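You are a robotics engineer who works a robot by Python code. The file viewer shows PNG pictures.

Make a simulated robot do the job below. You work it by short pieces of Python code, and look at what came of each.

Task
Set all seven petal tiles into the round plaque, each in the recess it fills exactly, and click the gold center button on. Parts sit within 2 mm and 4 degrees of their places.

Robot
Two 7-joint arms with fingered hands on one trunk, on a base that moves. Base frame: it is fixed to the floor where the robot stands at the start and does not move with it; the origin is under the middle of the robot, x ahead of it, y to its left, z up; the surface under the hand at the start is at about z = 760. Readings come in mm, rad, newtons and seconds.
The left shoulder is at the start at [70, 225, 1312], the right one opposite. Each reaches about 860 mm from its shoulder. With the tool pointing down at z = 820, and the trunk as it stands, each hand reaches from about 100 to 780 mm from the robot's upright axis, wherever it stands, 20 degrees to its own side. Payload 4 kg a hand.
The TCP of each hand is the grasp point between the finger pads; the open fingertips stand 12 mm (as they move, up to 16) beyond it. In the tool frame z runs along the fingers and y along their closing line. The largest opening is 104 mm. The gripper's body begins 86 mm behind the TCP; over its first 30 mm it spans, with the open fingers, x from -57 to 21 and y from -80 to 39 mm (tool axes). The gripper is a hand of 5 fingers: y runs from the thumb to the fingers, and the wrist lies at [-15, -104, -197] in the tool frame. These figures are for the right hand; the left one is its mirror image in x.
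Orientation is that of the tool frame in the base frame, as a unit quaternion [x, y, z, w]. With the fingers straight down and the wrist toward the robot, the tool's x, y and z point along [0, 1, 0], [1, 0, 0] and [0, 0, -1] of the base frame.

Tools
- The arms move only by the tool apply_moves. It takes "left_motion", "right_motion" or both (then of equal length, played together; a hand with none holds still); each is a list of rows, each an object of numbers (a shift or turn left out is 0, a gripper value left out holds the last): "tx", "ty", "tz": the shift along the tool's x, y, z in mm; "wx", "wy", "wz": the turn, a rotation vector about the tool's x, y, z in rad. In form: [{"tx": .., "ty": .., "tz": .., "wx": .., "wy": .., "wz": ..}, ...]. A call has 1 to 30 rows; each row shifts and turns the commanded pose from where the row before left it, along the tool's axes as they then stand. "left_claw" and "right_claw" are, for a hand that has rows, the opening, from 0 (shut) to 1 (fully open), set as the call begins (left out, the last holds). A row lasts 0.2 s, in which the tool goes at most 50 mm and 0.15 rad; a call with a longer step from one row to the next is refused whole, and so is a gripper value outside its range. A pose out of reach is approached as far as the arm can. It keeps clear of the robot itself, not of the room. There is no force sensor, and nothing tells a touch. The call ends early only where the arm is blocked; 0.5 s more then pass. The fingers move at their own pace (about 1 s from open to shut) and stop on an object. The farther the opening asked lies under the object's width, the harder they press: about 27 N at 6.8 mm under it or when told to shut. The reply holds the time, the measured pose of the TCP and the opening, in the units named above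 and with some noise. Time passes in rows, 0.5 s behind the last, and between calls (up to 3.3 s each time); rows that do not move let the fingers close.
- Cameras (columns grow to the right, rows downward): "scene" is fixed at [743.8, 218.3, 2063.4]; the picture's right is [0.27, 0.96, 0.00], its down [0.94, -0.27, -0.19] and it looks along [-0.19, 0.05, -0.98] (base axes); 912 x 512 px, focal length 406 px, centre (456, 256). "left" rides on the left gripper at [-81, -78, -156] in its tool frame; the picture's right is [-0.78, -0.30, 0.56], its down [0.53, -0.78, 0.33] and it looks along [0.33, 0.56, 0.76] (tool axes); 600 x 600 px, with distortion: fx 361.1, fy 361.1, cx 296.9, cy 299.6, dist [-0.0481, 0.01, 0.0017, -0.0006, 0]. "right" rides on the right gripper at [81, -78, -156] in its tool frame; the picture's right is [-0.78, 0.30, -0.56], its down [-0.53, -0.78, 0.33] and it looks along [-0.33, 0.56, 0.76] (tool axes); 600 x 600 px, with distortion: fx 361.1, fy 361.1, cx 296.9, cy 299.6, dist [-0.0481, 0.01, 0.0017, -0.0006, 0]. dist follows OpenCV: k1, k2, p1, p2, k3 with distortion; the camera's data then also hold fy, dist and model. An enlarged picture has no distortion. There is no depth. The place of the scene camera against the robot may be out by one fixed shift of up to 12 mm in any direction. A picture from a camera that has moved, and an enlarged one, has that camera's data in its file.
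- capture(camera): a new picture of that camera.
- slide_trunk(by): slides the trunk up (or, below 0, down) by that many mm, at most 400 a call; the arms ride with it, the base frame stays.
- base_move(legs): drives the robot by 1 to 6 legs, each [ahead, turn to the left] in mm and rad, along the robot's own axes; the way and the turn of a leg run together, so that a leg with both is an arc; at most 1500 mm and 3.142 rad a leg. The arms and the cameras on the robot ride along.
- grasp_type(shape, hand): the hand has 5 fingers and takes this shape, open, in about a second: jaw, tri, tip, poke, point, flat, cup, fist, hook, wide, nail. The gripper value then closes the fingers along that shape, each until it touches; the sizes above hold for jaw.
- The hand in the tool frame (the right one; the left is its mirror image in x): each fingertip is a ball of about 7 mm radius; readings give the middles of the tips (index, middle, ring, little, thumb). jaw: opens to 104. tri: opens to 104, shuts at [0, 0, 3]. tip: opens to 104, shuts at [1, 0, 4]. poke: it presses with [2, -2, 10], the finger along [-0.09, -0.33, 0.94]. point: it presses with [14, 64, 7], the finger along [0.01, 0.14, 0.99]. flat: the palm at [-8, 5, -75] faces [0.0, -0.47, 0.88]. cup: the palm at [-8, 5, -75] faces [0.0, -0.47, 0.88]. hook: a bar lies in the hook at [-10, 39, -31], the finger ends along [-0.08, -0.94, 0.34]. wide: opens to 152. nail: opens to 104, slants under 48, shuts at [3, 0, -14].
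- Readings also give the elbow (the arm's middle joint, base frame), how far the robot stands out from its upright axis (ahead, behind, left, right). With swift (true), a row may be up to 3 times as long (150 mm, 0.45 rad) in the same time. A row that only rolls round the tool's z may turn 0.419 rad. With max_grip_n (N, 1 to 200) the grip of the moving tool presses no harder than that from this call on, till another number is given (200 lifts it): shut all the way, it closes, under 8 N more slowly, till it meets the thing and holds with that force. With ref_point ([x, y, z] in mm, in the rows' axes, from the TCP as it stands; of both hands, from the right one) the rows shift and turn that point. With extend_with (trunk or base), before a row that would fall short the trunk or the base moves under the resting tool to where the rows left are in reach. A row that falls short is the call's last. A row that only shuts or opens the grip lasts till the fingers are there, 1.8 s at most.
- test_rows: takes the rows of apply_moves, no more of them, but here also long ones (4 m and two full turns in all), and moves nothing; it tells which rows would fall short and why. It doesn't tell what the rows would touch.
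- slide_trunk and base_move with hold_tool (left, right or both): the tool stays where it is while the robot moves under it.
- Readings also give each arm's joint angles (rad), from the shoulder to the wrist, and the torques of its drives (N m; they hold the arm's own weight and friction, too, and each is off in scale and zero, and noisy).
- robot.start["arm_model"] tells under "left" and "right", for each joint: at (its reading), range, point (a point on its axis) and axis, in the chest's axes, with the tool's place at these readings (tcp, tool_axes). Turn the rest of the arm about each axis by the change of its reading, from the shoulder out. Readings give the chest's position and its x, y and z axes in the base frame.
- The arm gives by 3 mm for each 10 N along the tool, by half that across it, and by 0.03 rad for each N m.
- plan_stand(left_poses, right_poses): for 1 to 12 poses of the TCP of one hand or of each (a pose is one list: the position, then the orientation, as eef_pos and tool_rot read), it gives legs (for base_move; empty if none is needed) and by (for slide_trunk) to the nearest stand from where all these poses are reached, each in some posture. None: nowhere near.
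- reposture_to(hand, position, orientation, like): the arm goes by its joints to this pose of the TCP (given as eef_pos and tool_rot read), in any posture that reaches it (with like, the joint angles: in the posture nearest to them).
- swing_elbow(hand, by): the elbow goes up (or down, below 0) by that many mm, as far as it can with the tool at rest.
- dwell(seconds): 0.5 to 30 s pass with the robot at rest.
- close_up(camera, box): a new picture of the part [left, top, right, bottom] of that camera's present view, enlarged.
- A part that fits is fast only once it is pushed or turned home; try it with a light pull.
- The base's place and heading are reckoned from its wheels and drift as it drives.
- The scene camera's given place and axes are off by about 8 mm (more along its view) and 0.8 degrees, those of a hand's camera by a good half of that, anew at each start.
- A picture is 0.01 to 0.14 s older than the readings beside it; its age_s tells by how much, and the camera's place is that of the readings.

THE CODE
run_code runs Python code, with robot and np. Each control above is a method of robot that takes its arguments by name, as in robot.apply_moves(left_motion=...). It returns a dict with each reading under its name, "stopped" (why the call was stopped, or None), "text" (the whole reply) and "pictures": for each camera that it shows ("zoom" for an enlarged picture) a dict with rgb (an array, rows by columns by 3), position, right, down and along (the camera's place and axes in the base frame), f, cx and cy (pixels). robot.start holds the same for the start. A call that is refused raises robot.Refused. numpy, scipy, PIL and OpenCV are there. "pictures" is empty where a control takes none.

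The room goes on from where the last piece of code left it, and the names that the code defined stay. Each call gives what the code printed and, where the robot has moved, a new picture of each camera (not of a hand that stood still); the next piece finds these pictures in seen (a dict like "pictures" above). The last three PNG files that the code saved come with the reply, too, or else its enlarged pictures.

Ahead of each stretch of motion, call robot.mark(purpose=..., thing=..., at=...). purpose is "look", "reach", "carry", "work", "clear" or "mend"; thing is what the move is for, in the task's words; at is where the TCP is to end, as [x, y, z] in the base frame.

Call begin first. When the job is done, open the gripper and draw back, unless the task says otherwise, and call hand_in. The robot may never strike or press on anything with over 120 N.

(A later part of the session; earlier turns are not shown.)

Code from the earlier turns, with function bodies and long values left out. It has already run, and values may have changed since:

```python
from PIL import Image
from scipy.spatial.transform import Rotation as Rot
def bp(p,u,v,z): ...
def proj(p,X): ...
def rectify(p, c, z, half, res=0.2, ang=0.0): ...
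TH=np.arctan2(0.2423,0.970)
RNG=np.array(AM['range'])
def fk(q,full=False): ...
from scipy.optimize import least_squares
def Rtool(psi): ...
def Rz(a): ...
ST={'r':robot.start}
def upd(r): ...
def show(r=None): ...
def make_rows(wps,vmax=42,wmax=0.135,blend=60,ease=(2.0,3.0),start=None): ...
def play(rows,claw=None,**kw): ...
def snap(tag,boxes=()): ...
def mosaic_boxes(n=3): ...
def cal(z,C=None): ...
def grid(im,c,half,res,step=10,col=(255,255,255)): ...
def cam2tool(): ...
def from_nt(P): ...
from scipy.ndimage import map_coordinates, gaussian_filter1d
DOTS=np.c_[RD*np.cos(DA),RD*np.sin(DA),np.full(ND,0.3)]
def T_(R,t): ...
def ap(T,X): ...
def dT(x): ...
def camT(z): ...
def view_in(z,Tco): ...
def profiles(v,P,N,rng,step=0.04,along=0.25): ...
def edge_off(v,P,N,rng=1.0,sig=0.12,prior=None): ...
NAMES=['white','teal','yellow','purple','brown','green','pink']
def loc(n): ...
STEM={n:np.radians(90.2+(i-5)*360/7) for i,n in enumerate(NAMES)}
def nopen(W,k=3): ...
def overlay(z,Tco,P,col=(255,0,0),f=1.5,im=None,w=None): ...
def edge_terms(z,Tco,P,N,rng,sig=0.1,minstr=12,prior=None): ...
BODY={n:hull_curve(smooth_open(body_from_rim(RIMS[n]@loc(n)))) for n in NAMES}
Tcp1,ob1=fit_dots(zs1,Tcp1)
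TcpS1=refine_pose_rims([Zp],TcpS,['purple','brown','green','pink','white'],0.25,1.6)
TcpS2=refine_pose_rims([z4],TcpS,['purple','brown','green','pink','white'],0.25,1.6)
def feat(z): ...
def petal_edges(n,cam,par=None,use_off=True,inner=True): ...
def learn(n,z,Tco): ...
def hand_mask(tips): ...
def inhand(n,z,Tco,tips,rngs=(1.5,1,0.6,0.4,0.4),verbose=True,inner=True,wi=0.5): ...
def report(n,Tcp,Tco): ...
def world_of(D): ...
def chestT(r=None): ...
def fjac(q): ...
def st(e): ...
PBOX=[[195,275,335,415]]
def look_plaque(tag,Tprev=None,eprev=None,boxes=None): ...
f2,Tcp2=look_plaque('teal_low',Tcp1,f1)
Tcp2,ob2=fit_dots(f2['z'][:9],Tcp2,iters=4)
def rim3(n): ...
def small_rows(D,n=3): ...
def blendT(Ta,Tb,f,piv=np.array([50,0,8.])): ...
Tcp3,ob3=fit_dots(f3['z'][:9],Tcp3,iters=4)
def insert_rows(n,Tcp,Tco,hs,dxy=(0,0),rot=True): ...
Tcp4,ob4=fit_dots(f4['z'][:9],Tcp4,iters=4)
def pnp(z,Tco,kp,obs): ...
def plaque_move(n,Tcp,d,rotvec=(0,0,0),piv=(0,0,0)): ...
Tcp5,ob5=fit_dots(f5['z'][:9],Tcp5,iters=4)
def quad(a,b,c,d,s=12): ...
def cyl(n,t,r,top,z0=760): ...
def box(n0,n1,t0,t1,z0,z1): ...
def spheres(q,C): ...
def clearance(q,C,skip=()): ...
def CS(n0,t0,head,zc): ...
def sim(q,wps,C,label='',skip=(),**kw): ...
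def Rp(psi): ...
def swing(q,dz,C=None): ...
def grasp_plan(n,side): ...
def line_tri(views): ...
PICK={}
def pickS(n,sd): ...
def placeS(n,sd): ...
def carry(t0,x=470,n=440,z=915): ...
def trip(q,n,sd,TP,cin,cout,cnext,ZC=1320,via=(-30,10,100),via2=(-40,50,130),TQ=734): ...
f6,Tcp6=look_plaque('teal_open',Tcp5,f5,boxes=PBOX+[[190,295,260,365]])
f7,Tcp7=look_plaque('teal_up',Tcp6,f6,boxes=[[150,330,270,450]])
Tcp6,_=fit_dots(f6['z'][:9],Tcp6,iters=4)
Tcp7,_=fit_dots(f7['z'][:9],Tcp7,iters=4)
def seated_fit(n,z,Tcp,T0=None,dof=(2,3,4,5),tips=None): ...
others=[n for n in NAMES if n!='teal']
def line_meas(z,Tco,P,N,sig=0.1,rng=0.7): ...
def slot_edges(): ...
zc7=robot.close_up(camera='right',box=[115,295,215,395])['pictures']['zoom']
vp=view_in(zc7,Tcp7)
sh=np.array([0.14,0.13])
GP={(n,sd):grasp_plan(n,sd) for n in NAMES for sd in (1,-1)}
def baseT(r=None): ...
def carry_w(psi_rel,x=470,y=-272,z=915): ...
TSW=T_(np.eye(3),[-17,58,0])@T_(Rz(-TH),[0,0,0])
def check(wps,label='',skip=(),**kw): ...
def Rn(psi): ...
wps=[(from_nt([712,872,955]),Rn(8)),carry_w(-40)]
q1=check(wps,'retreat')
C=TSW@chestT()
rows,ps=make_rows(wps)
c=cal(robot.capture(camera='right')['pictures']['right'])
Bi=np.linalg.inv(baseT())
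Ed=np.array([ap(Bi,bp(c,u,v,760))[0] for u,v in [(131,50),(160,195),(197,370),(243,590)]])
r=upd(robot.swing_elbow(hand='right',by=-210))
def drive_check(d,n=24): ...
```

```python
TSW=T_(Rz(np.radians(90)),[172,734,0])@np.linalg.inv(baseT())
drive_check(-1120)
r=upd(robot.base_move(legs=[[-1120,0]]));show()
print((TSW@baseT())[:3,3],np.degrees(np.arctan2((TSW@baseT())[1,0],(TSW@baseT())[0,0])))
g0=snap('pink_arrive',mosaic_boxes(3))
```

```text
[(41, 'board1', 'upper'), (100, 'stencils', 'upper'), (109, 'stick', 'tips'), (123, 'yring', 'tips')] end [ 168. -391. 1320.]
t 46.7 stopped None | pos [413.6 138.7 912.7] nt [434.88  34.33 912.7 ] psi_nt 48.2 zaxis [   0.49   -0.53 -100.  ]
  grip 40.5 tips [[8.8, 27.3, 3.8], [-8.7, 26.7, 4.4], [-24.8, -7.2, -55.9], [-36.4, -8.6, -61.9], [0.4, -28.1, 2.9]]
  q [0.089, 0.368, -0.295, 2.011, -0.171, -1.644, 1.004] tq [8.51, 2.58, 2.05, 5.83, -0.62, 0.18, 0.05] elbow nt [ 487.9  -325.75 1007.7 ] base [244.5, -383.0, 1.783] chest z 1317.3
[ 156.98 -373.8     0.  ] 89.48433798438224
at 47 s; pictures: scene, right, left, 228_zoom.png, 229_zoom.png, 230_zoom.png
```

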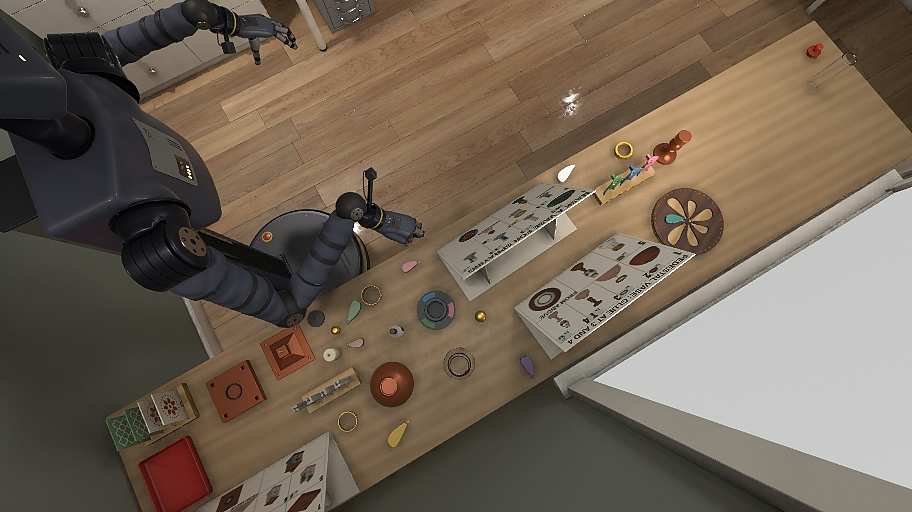

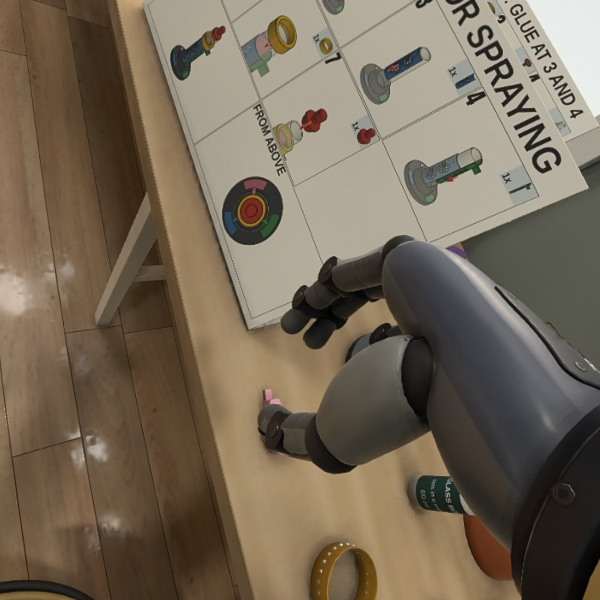

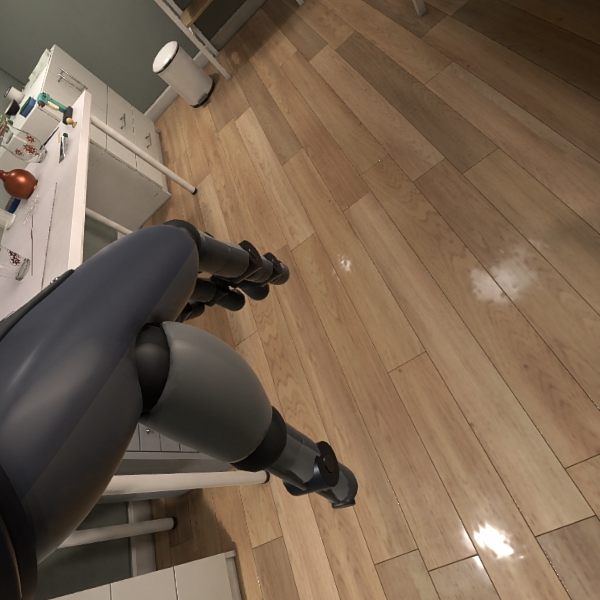

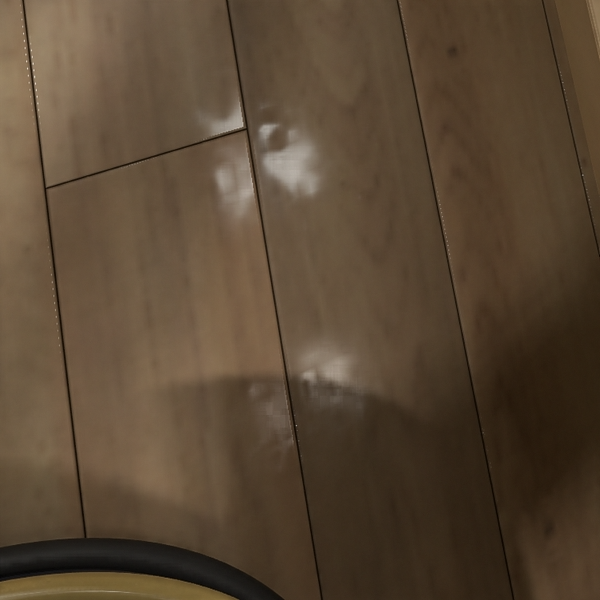

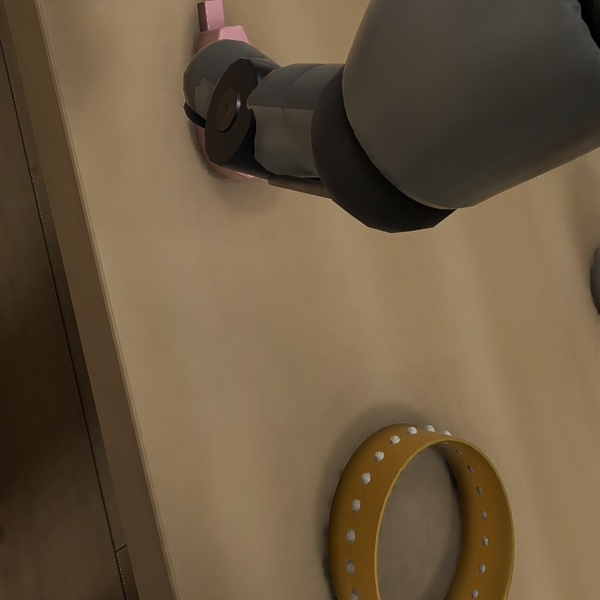

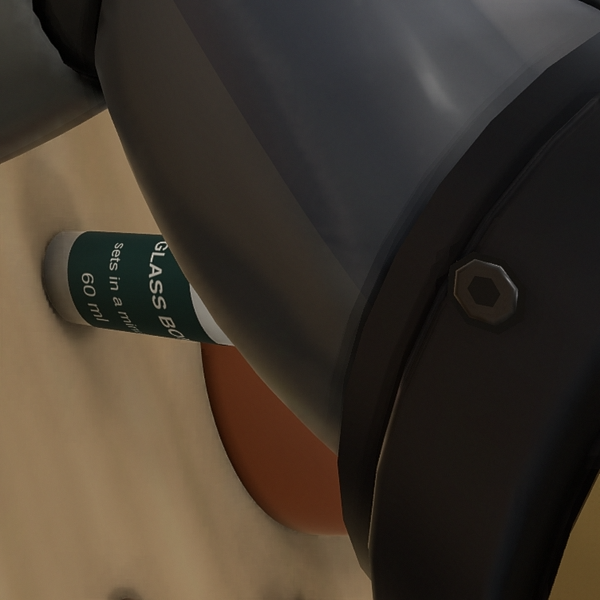

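```python
def edge_line(e,pts):
    c=cal(e['full']);Bi=np.linalg.inv(baseT(e['r']));Ed=np.array([ap(Bi,bp(c,u,v,760))[0] for u,v in pts]);k=np.polyfit(Ed[:,0],Ed[:,1],1)
    print('edge slope deg',np.degrees(k[0]).round(2),'dist',k[1].round(1),'res',(Ed[:,1]-np.polyval(k,Ed[:,0])).round(1));return k
def table_edge(e,xs=None):
    """find the table's front edge near its predicted place"""
    c=cal(e['full']);B=baseT(e['r']);Ti=np.linalg.inv(TSW)
    ts=np.arange(-900,1700,12.);P=ap(Ti,np.c_[0*ts+451,ts,0*ts+760]);N=np.tile(Ti[:3,:3]@[1.,0,0],(len(P),1))
    Xc=(P-c['position'])@c['along'];uv=proj(c,P);ok=(Xc>100)&(Xc<900)&(uv[:,0]>15)&(uv[:,0]<585)&(uv[:,1]>15)&(uv[:,1]<585)&~((uv[:,0]>245)&(uv[:,1]>225))
    P=P[ok];N=N[ok];s=np.arange(-35,35,0.5)
    X=(P[:,None]+s[None,:,None]*N[:,None]).reshape(-1,3);uv=proj(c,X)
    L=map_coordinates(c['rgb'].astype(float).mean(2),[uv[:,1],uv[:,0]],order=1,mode='nearest').reshape(len(P),-1)
    g=gaussian_filter1d(L,1.5,axis=1,order=1);Q=P+s[g.argmax(1)][:,None]*N;Q=ap(np.linalg.inv(B),Q)
    k=least_squares(lambda k:k[0]*Q[:,0]+k[1]-Q[:,1],[0,np.median(Q[:,1])],loss='cauchy',f_scale=1).x
    print('edge slope deg',np.degrees(k[0]).round(2),'dist',k[1].round(1),'inliers',(np.abs(k[0]*Q[:,0]+k[1]-Q[:,1])<1.5).sum(),'/',len(Q));return k
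def register(e,k,Xw,tS):
    """k: edge line in the robot frame; Xw: a world point whose scene t is tS"""
    global TSW
    B=baseT(e['r']);R=Rz(np.radians(90)-np.arctan(k[0]));x=R@ap(np.linalg.inv(B),Xw)[0];e0_=R@[0,k[1],0]
    TSW=T_(R,[451-e0_[0],tS-x[1],0])@np.linalg.inv(B);T=TSW@B;print('base in S',T[:2,3].round(),np.degrees(np.arctan2(T[1,0],T[0,0])).round(2))
k=edge_line(g0,[(121,10),(165,215),(205,390),(247,590)]);k=table_edge(g0)
c=cal(g0['full']);tab=bp(c,266.5,389,765.6);print('tab',tab,ap(TSW,tab),ap(PICK['pink'],[11,0,5.6]))
register(g0,k,tab,ap(PICK['pink'],[11,0,5.6])[0,1])
print('leg',ap(TSW,bp(c,96,318,0)),ap(TSW,bp(c,108,327,0)),'board corner',ap(TSW,bp(c,248,329,762)))
def S2W(P,psi): Ti=np.linalg.inv(TSW);return ap(Ti,P)[0],Ti[:3,:3]@Rp(psi)
P,psi=pickS('pink',1);print(P,psi)
wps=[S2W(P+[-8,0,55],psi)]
check(wps,'hover')
```

```text
edge slope deg 0.55 dist -290.7 res [ 1.  -0.8 -2.1  1.9]
edge slope deg 1.15 dist -295.9 inliers 36 / 48
tab [483.31 149.86 765.6 ] [[506.88  93.69 765.6 ]] [[508.86  47.95 765.6 ]]
base in S [ 155. -416.] 88.85
leg [[498.15 357.9    0.  ]] [[523.95 327.87   0.  ]] board corner [[509.82 109.27 762.  ]]
[504.32   3.65 773.  ] 4.473170710481071
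hover          rows  9 q [ 0.02  0.18 -0.15  1.75 -0.47 -1.75  1.53] err 0.0 marg j6 0.25 elbow [ 439. -325.  992.] [(80, 'board1', 'tips'), (89, 'disc', 'tips'), (108, 'ring', 'tips')]
at 47 s; pictures: none, as the robot has not moved
```

```python
robot.mark(purpose='reach',thing='pink petal tile',at=S2W(P,psi)[0].tolist())
wps=[S2W(P+[-3,0,45],psi)]
rows,ps=make_rows(wps);r=play(rows)
def bbox(c,X,pad=12):
    uv=proj(c,X);lo=uv.min(0)-pad;hi=uv.max(0)+pad;m=(lo+hi)/2;h=max(hi-lo)/2;h=max(h,52)
    return [int(m[0]-h),int(m[1]-h),int(m[0]+h),int(m[1]+h)]
def petal_pts(n):
    B=BODY[n][::6];return np.r_[np.c_[B,0*B[:,0]],np.c_[B,0*B[:,0]+15],[[10,4,0],[10,-4,0],[10,4,6],[10,-4,6]]]
def look_petal(n,Two,tag,pad=14):
    e=snap(tag);e['z']=[robot.close_up(camera='right',box=bbox(cal(e['full']),ap(Two,petal_pts(n)),pad))['pictures']['zoom']]
    return e,np.linalg.inv(camT(cal(e['full'])))@Two
Two=np.linalg.inv(TSW)@PICK['pink'];Two[2,3]=759.5
g1,Tco=look_petal('pink',Two,'pink_hover',20)
z=g1['z'][0];Image.fromarray(overlay(z,Tco,petal_edges('pink',np.linalg.inv(Tco)[:3,3])[0])).save('a.png')
```

```text
t 48.9 stopped None | pos [483.7 104.6 819.8] nt [494.63 -15.74 819.8 ] psi_nt 3.6 zaxis [  -0.88    0.15 -100.  ]
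  grip 40.5 tips [[8.8, 27.3, 3.8], [-8.7, 26.7, 4.4], [-24.8, -7.2, -55.9], [-36.4, -8.6, -61.9], [0.4, -28.1, 2.9]]
  q [0.016, 0.178, -0.138, 1.721, -0.468, -1.719, 1.539] tq [8.08, 1.39, 0.97, 5.84, -0.81, -0.18, 0.16] elbow nt [ 429.5  -343.74  993.9 ] base [244.4, -382.9, 1.783] chest z 1318.5
at 49 s; pictures: scene, right, a.png
```

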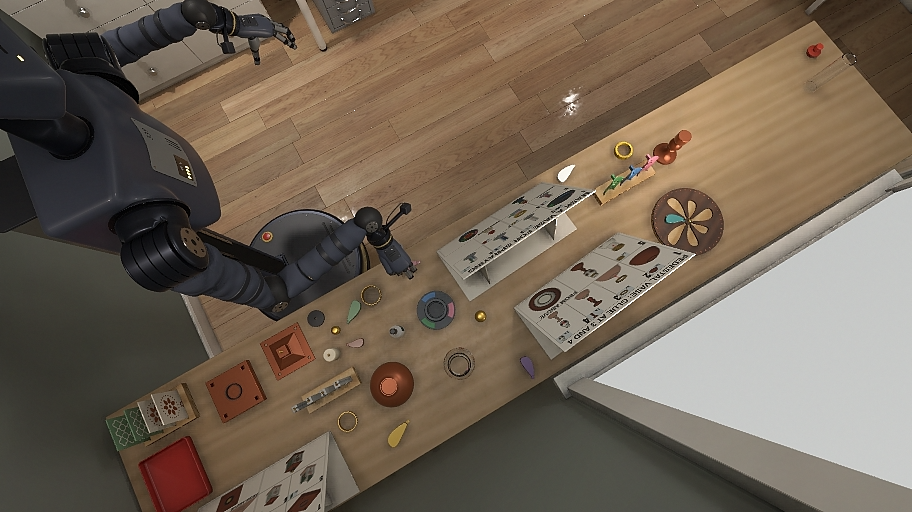

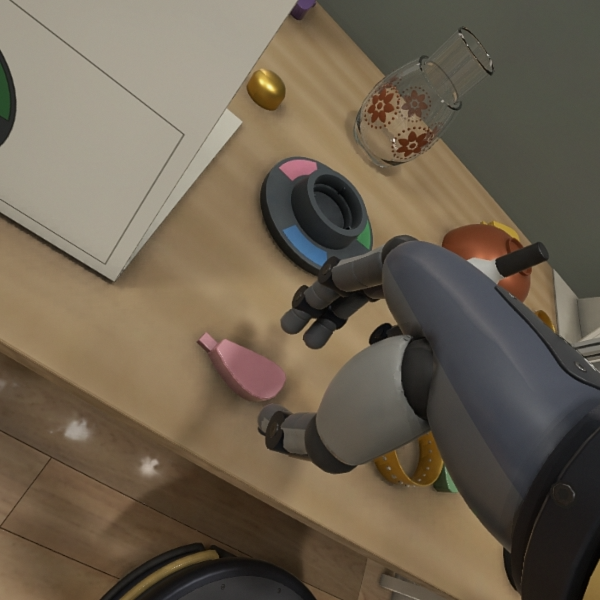

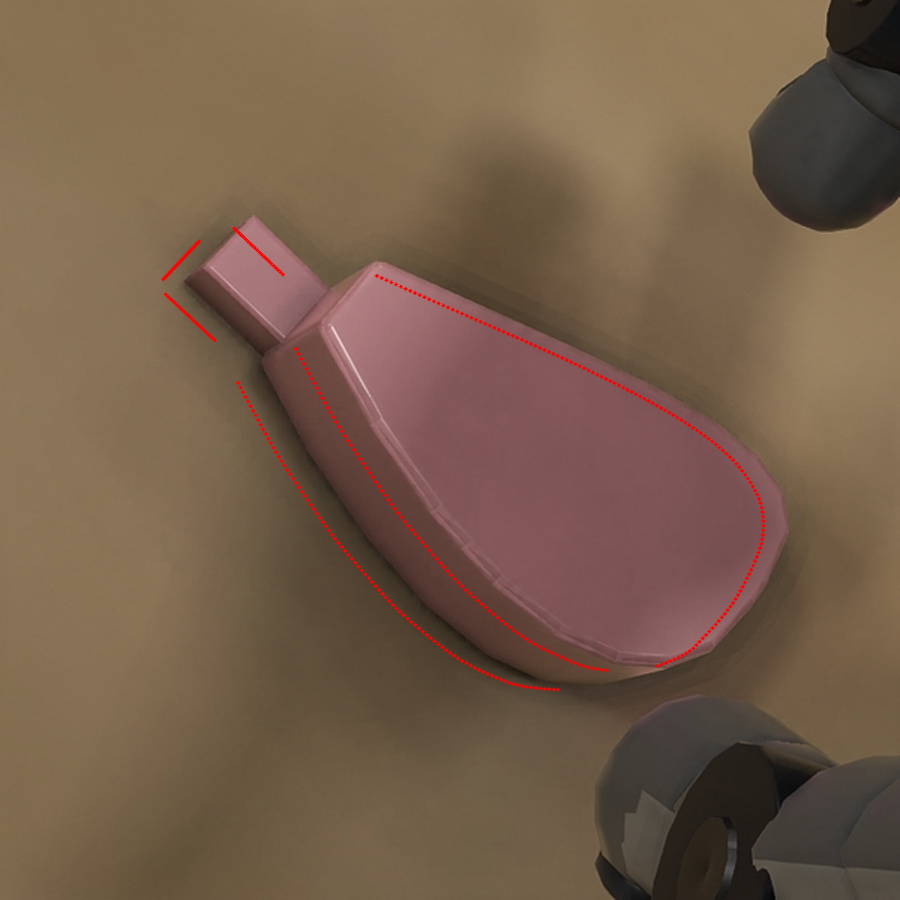

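```python
def level_fit(n,z,Tco,rngs=(5,3,2,1.2,0.8,0.6),free_z=True,tips=None,use_off=False,verbose=True):
    hm=hand_mask(tips) if tips is not None else None
    for j,rng in enumerate(rngs):
        P,N,kind,idx=petal_edges(n,np.linalg.inv(Tco)[:3,3],inner=False,use_off=use_off)
        q,nn,ok,off,ci,co=edge_terms(feat(z),Tco,P,N,rng,prior=rng)
        if hm: Xc=ap(Tco,P);ok&=hm(Xc[:,:2]/Xc[:,2:])
        dof=[2,3,4,5] if free_z and rng<2.5 else [2,3,4]
        w=np.where(idx//100==22,1.5,1)[ok]
        def full(x): y=np.zeros(6);y[dof]=x;return Tco@dT(y)
        def f(x): Xc=ap(full(x),P[ok]);return w*((Xc[:,:2]/Xc[:,2:]-q[ok])*nn[ok]).sum(1)*Xc[:,2]
        s=least_squares(f,np.zeros(len(dof)),loss='soft_l1',f_scale=0.25);Tco=full(s.x)
    if verbose:
        W=camT(cal(z))@Tco;print(n,'world',ap(W,[50,0,0])[0],'yaw',np.degrees(np.arctan2(W[1,0],W[0,0])).round(2),'med',np.median(np.abs(s.fun)).round(3),'p90',np.percentile(np.abs(s.fun),90).round(2),'n',ok.sum())
    return Tco
Tco=level_fit('pink',z,Tco,tips=g1['r']['right_fingertips'])
im=learn('pink',z,Tco);Image.fromarray(im).save('a.png')
def grasp_D(n,sd,Tco,hz,dx=0):
    """tool motion to the grasp; hz: TCP height over the petal's bottom"""
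    G,ps_,w,_=GP[n,sd];Tog=T_(Rtool(ps_),[*G,hz])@T_(np.eye(3),[dx,0,0]);return T_(*cam2tool())@Tco@Tog
D=grasp_D('pink',1,Tco,13);print(D[:3,3],np.degrees(Rot.from_matrix(D[:3,:3]).as_rotvec()),world_of(D)[0],GP['pink',1])
```

```text
pink world [486.9  108.94 759.52] yaw -86.41 med 0.054 p90 0.14 n 303
offs {0: np.float64(-0.04), 1: np.float64(-0.0), 3: np.float64(0.09)} tab [np.float64(0.03), np.float64(0.17), np.float64(-0.03)] rms 0.07
[-3.69  6.1  47.23] [-0.48  0.11  0.19] [490.22 103.   772.51] (array([55.44,  2.86]), np.float64(1.8151424220741028), np.float64(25.608980745916448), (np.float64(-0.3), np.float64(0.13), np.float64(-0.12), np.float64(-0.0)))
at 49 s; pictures: a.png
```

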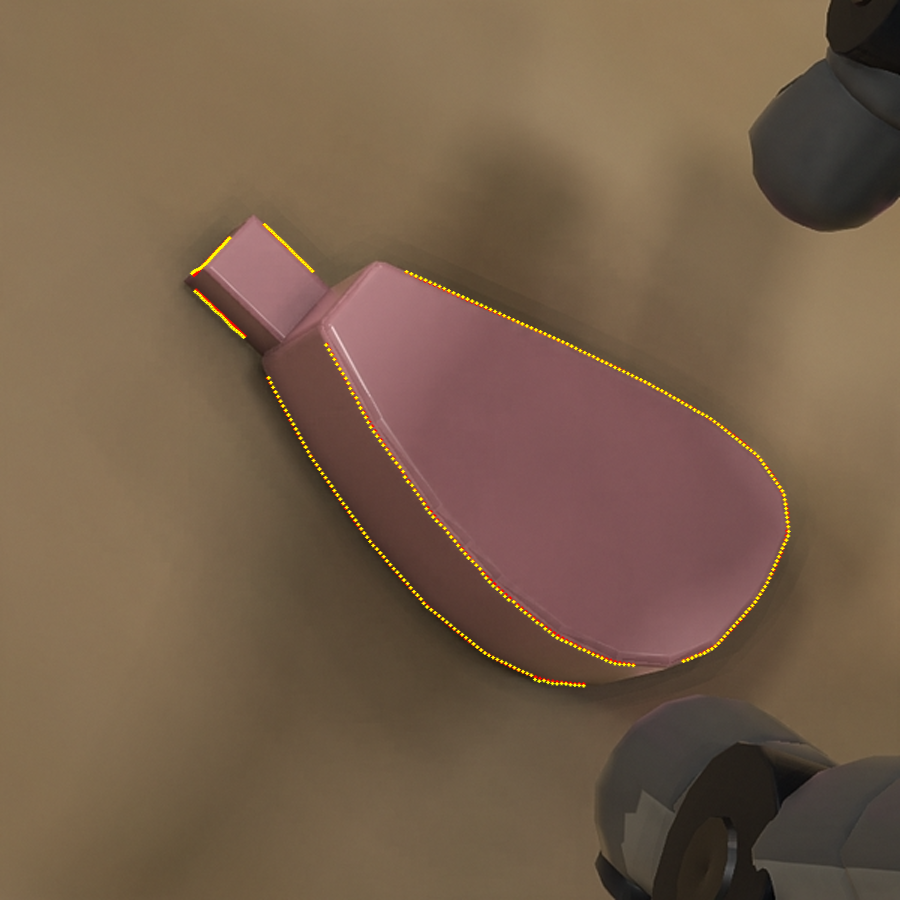

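```python
def descend(D,hmid=18,vmax=18):
    pg,Rg=world_of(D);rows,ps=make_rows([(pg+[0,0,hmid],Rg),(pg,Rg)],vmax=vmax,blend=10,ease=(1.2,2.2));return rows
D=grasp_D('pink',1,Tco,14,dx=2)
Two=camT(cal(z))@Tco
r=play(descend(D))
g2=snap('pink_down',PBOX);z=g2['z'][0]
Tco2=level_fit('pink',z,np.linalg.inv(camT(cal(z)))@Two,tips=g2['r']['right_fingertips'],rngs=(3,2,1.2,0.8,0.6),use_off=True)
D=grasp_D('pink',1,Tco2,14,dx=2);print('rest',D[:3,3],np.degrees(Rot.from_matrix(D[:3,:3]).as_rotvec()))
Image.fromarray(overlay(z,Tco2,petal_edges('pink',np.linalg.inv(Tco2)[:3,3])[0])).save('a.png')
```

```text
t 50.3 stopped None | pos [490.5 107.  772.3] nt [501.81 -15.06 772.3 ] psi_nt 3.7 zaxis [   0.63    0.53 -100.  ]
  grip 40.5 tips [[8.8, 27.3, 3.8], [-8.7, 26.7, 4.4], [-24.8, -7.2, -55.9], [-36.4, -8.6, -61.9], [0.4, -28.1, 2.9]]
  q [0.016, 0.213, -0.188, 1.573, -0.438, -1.602, 1.655] tq [7.53, 2.03, 0.84, 6.22, -0.79, -0.12, 0.07] elbow nt [ 438.16 -347.03  993.9 ] base [244.4, -382.9, 1.783] chest z 1318.4
pink world [488.38 109.66 758.49] yaw -86.38 med 0.026 p90 0.08 n 303
rest [-0.36 -1.03 -0.59] [ 0.44 -0.07  0.16]
at 50 s; pictures: scene, right, a.png
```

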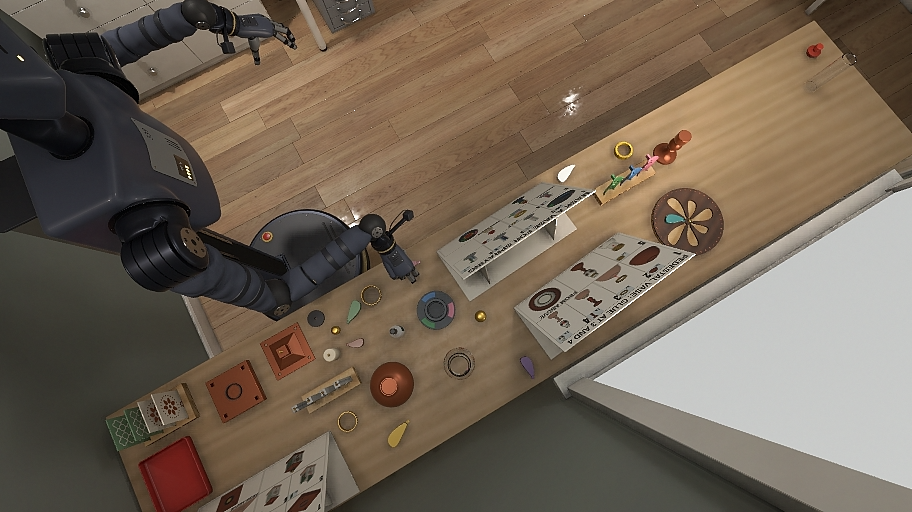

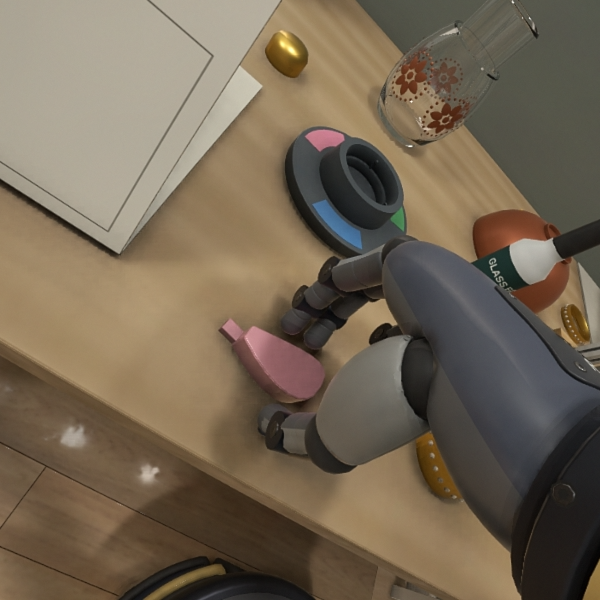

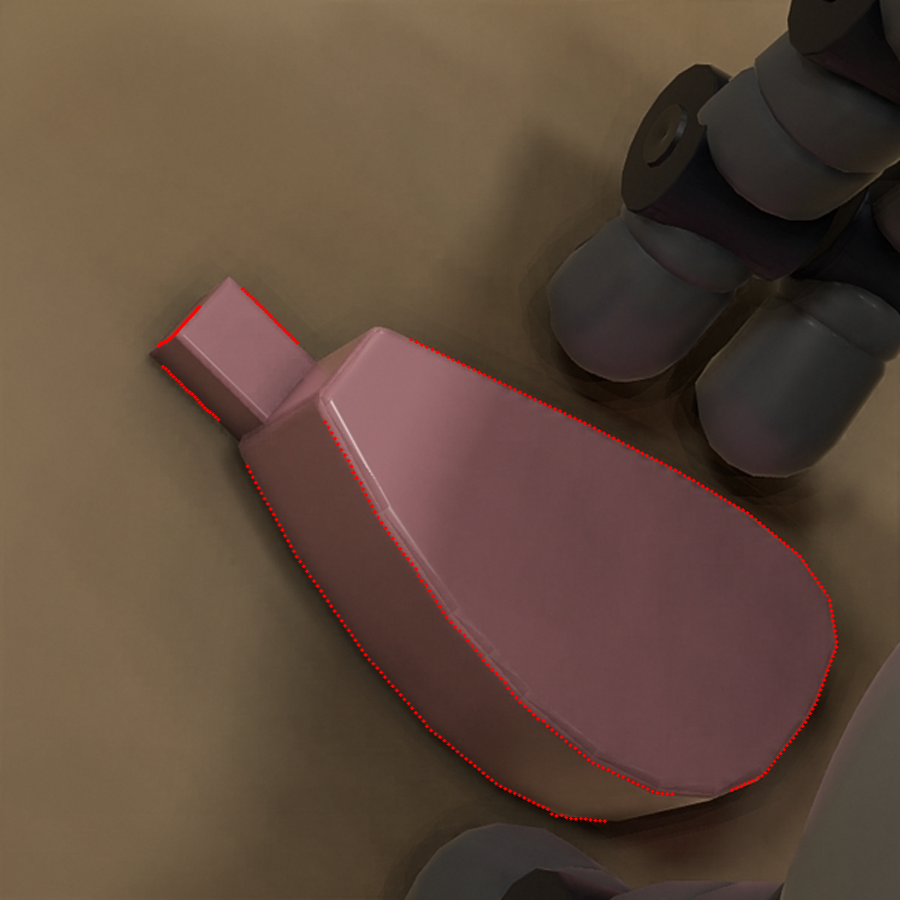

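```python
Tco2=level_fit('pink',z,Tco2,tips=g2['r']['right_fingertips'],rngs=(1.2,0.8,0.6));im=learn('pink',z,Tco2)
Ttc=T_(*cam2tool());W=Ttc@Tco2;print('before',ap(W,[50,0,0])[0],W[:3,2]*100,np.degrees(np.arctan2(W[1,0],W[0,0])))
r=play([dict()],claw=0,max_grip_n=5)
g3=snap('pink_closed',PBOX)
Tg3,im3=inhand('pink',g3['z'][0],Tco2,ST['r']['right_fingertips'],rngs=(2.5,1.5,1,0.6,0.4,0.4))
robot.mark(purpose='carry',thing='pink petal tile',at=[560,1085,790])
r=play([dict(tz=-4),dict(tz=-8),dict(tz=-10),dict(tz=-8)])
g4=snap('pink_lifted',PBOX)
Tg4,im4=inhand('pink',g4['z'][0],Tg3,ST['r']['right_fingertips'],rngs=(2.5,1.5,1,0.6,0.4,0.4))
Image.fromarray(np.hstack([im3,im4])).save('a.png')
```

```text
pink world [488.38 109.66 758.48] yaw -86.38 med 0.054 p90 0.14 n 304
offs {0: np.float64(-0.02), 1: np.float64(0.02), 3: np.float64(0.16)} tab [np.float64(0.02), np.float64(0.17), np.float64(-0.07)] rms 0.07
before [ 3.58 -2.59 13.41] [   0.13    0.77 -100.  ] -165.84074665440636
t 51.8 stopped None | pos [490.7 106.9 771.9] nt [501.98 -15.21 771.9 ] psi_nt 3.7 zaxis [   0.63    0.53 -100.  ]
  grip 23.4 tips [[7.8, 15.8, 4.1], [-8.4, 16.7, 2.7], [-25.7, -7.5, -59.8], [-36.0, -7.7, -66.1], [-0.6, -21.8, 2.7]]
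  q [0.016, 0.213, -0.188, 1.573, -0.438, -1.602, 1.655] tq [7.84, 1.95, 1.1, 5.85, -0.85, -0.16, 0.08] elbow nt [ 438.16 -347.03  993.9 ] base [244.4, -382.9, 1.783] chest z 1318.4
in tool [ 3.94 -2.5  12.76] up [ -0.12   1.48 -99.99] yaw -165.91 med 0.013 p90 0.047 n 290
t 53.1 stopped None | pos [489.5 104.5 802.4] nt [500.23 -17.24 802.4 ] psi_nt 3.7 zaxis [   0.63    0.53 -100.  ]
  grip 22.8 tips [[8.7, 16.1, 3.5], [-8.4, 16.0, 3.0], [-24.8, -6.1, -64.3], [-36.9, -7.8, -69.0], [-0.6, -21.8, 2.7]]
  q [0.014, 0.229, -0.188, 1.676, -0.426, -1.691, 1.614] tq [7.24, 2.97, 1.24, 6.35, -0.71, -0.21, 0.05] elbow nt [ 444.97 -348.22  998.4 ] base [244.4, -382.9, 1.783] chest z 1318.4
in tool [ 4.11 -2.61 13.1 ] up [ -0.17   1.96 -99.98] yaw -165.97 med 0.015 p90 0.068 n 286
at 53 s; pictures: scene, right, a.png
```

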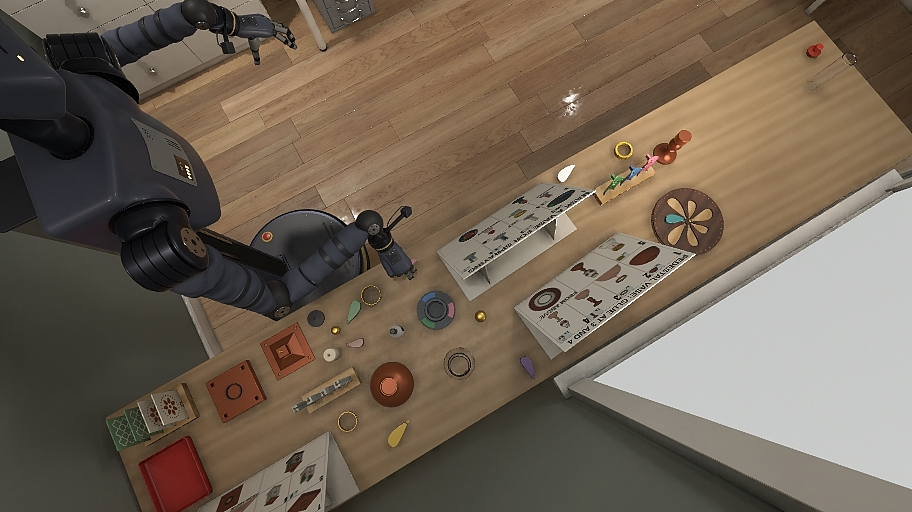

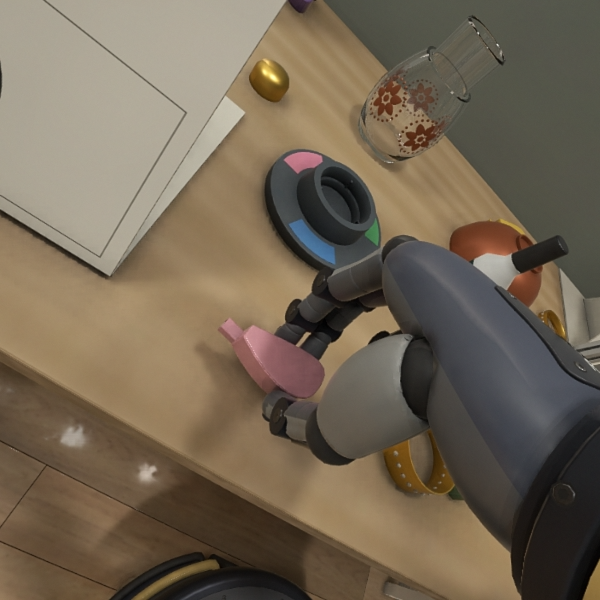

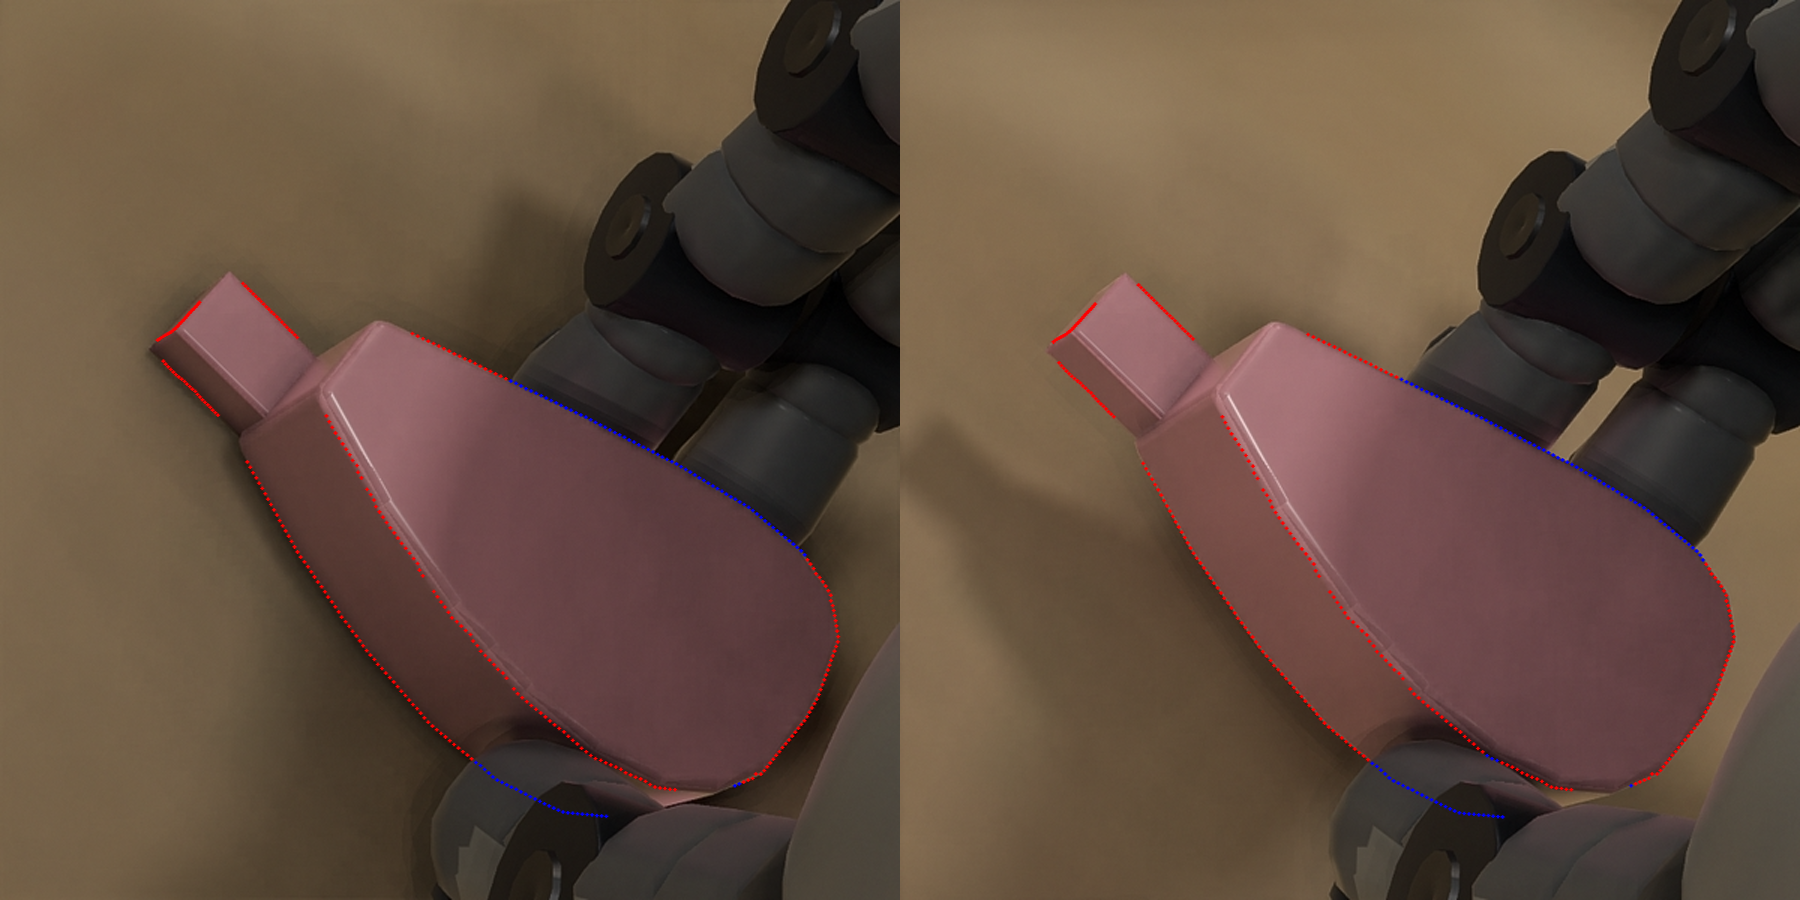

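```python
wps=[carry_w(-82,x=450,y=-285,z=880)]
qc=check(wps,'carry')
P,psi=placeS('pink',1);print(P,psi)
for tq in (740,800,860):
  for via,pv in (((660,1075,905),-45),((680,1090,900),-70)):
    C=CS(178,tq,89,1319)
    print(tq,via,pv)
    q2=sim(qc,[(np.array(via),Rp(pv)),(P+[-8,12,55],Rp(psi)),(P,Rp(psi))],C,'place')
    q3=sim(q2,[(P+[-8,12,55],Rp(psi)),(np.array(via),Rp(pv)),(np.array([460,tq+470,890]),Rp(20))],C,'back')
```

```text
carry          rows  5 q [ 0.14  0.16 -0.27  1.81 -0.48 -1.93  1.51] err 0.0 marg j6 0.07 elbow [ 432. -287.  998.] [(74, 'board1', 'tips'), (79, 'disc', 'tips'), (102, 'ring', 'hand')]
[795.57 920.88 786.  ] -127.9365528527274
740 (660, 1075, 905) -45
place          rows 22 q [ 0.53  0.4   1.51  0.9  -0.95 -1.84  2.38] err 0.0 marg j6 0.00 elbow [ 554.  953. 1064.] [(68, 'stick', 'hand'), (95, 'stencils', 'hand'), (100, 'sill', 'cam')]
back           rows 24 q [ 0.13 -0.37  0.19  1.82 -0.92 -1.46  0.89] err 0.0 marg j6 0.00 elbow [ 289.  868. 1016.] [(69, 'stick', 'hand'), (95, 'stencils', 'hand'), (108, 'sill', 'cam')]
740 (680, 1090, 900) -70
place          rows 22 q [ 0.53  0.4   1.5   0.9  -0.95 -1.85  2.38] err 0.0 marg j6 0.00 elbow [ 554.  953. 1064.] [(81, 'stick', 'hand'), (99, 'stencils', 'hand'), (100, 'sill', 'cam')]
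back           rows 24 q [ 0.13 -0.38  0.19  1.82 -0.92 -1.45  0.88] err 0.0 marg j6 0.00 elbow [ 286.  869. 1017.] [(81, 'stick', 'hand'), (99, 'stencils', 'hand'), (108, 'sill', 'cam')]
800 (660, 1075, 905) -45
place          rows 22 q [ 0.43  0.37  1.57  1.04 -0.93 -1.85  2.25] err 0.0 marg j6 0.00 elbow [ 545.  988. 1046.] [(68, 'stick', 'hand'), (95, 'stencils', 'hand'), (100, 'sill', 'cam')]
back           rows 24 q [ 0.14 -0.4   0.21  1.82 -0.93 -1.44  0.87] err 0.0 marg j2 0.00 elbow [ 282.  929. 1019.] [(69, 'stick', 'hand'), (95, 'stencils', 'hand'), (108, 'sill', 'cam')]
800 (680, 1090, 900) -70
place          rows 22 q [ 0.43  0.37  1.57  1.04 -0.93 -1.85  2.25] err 0.0 marg j6 0.00 elbow [ 545.  989. 1046.] [(81, 'stick', 'hand'), (99, 'stencils', 'hand'), (100, 'sill', 'cam')]
back           rows 24 q [ 0.14 -0.39  0.2   1.82 -0.93 -1.44  0.87] err 0.0 marg j2 0.00 elbow [ 283.  929. 1018.] [(81, 'stick', 'hand'), (99, 'stencils', 'hand'), (108, 'sill', 'cam')]
860 (660, 1075, 905) -45
place          rows 22 q [ 0.32  0.36  1.63  1.12 -0.88 -1.84  2.14] err 0.0 marg j6 0.00 elbow [ 541. 1019. 1033.] [(68, 'stick', 'hand'), (95, 'stencils', 'hand'), (100, 'sill', 'cam')]
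back           rows 24 q [ 0.13 -0.38  0.2   1.82 -0.92 -1.45  0.88] err 0.0 marg j2 0.00 elbow [ 286.  989. 1017.] [(69, 'stick', 'hand'), (95, 'stencils', 'hand'), (108, 'sill', 'cam')]
860 (680, 1090, 900) -70
place          rows 22 q [ 0.32  0.36  1.63  1.12 -0.88 -1.84  2.14] err 0.0 marg j6 0.00 elbow [ 541. 1019. 1033.] [(81, 'stick', 'hand'), (99, 'stencils', 'hand'), (100, 'sill', 'cam')]
back           rows 24 q [ 0.13 -0.38  0.19  1.82 -0.92 -1.45  0.88] err 0.0 marg j2 0.00 elbow [ 286.  989. 1017.] [(81, 'stick', 'hand'), (99, 'stencils', 'hand'), (108, 'sill', 'cam')]
at 53 s; pictures: none, as the robot has not moved
```

```python
rows,ps=make_rows([carry_w(-78,x=450,y=-285,z=875)],vmax=35,ease=(1.5,2));r=play(rows)
drive_check(1165)
g5=snap('pink_carry',PBOX);Tg5,im5=inhand('pink',g5['z'][0],Tg4,ST['r']['right_fingertips'])
r=upd(robot.base_move(legs=[[1165,0]]));show()
g6=snap('pink_arrived',PBOX);Tg6,im6=inhand('pink',g6['z'][0],Tg5,ST['r']['right_fingertips'])
k=table_edge(g6);print((TSW@baseT())[:3,3])
Image.fromarray(np.hstack([im5,im6])).save('a.png')
```

```text
t 54.4 stopped None | pos [429.1 116.8 876.7] nt [444.61   9.33 876.7 ] psi_nt 9.8 zaxis [  -0.17    0.11 -100.  ]
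  grip 22.8 tips [[8.7, 16.1, 3.5], [-8.4, 16.0, 3.0], [-24.8, -6.1, -64.3], [-36.9, -7.8, -69.0], [-0.6, -21.8, 2.7]]
  q [0.117, 0.187, -0.284, 1.829, -0.459, -1.894, 1.484] tq [9.39, 0.61, 1.1, 5.82, -0.78, -0.03, 0.08] elbow nt [ 429.11 -311.48 1000.6 ] base [244.4, -382.9, 1.783] chest z 1318.0
[(32, 'board1', 'tips'), (63, 'stick', 'hand'), (80, 'yring', 'tips'), (84, 'stencils', 'hand')] end [ 179.  750. 1318.]
in tool [ 4.11 -2.5  13.15] up [ -0.58   1.45 -99.99] yaw -166.31 med 0.016 p90 0.056 n 285
t 60.6 stopped None | pos [ 218.4 1283.3  876. ] nt [ 522.89 1192.12  876.  ] psi_nt 8.6 zaxis [  -0.39    0.5  -100.  ]
  grip 22.8 tips [[8.7, 16.1, 3.5], [-8.4, 16.0, 3.0], [-24.8, -6.1, -64.3], [-36.9, -7.8, -69.0], [-0.6, -21.8, 2.7]]
  q [0.115, 0.188, -0.283, 1.829, -0.457, -1.89, 1.484] tq [8.93, 1.13, 1.02, 5.95, -0.78, -0.01, 0.09] elbow nt [499.21 871.6  995.6 ] base [15.2, 791.4, 1.762] chest z 1317.4
in tool [ 4.08 -2.51 13.09] up [  0.14   1.42 -99.99] yaw -166.1 med 0.016 p90 0.055 n 286
edge slope deg 3.06 dist -259.1 inliers 16 / 16
[202.34 780.01   0.  ]
at 61 s; pictures: scene, right, left, a.png
```

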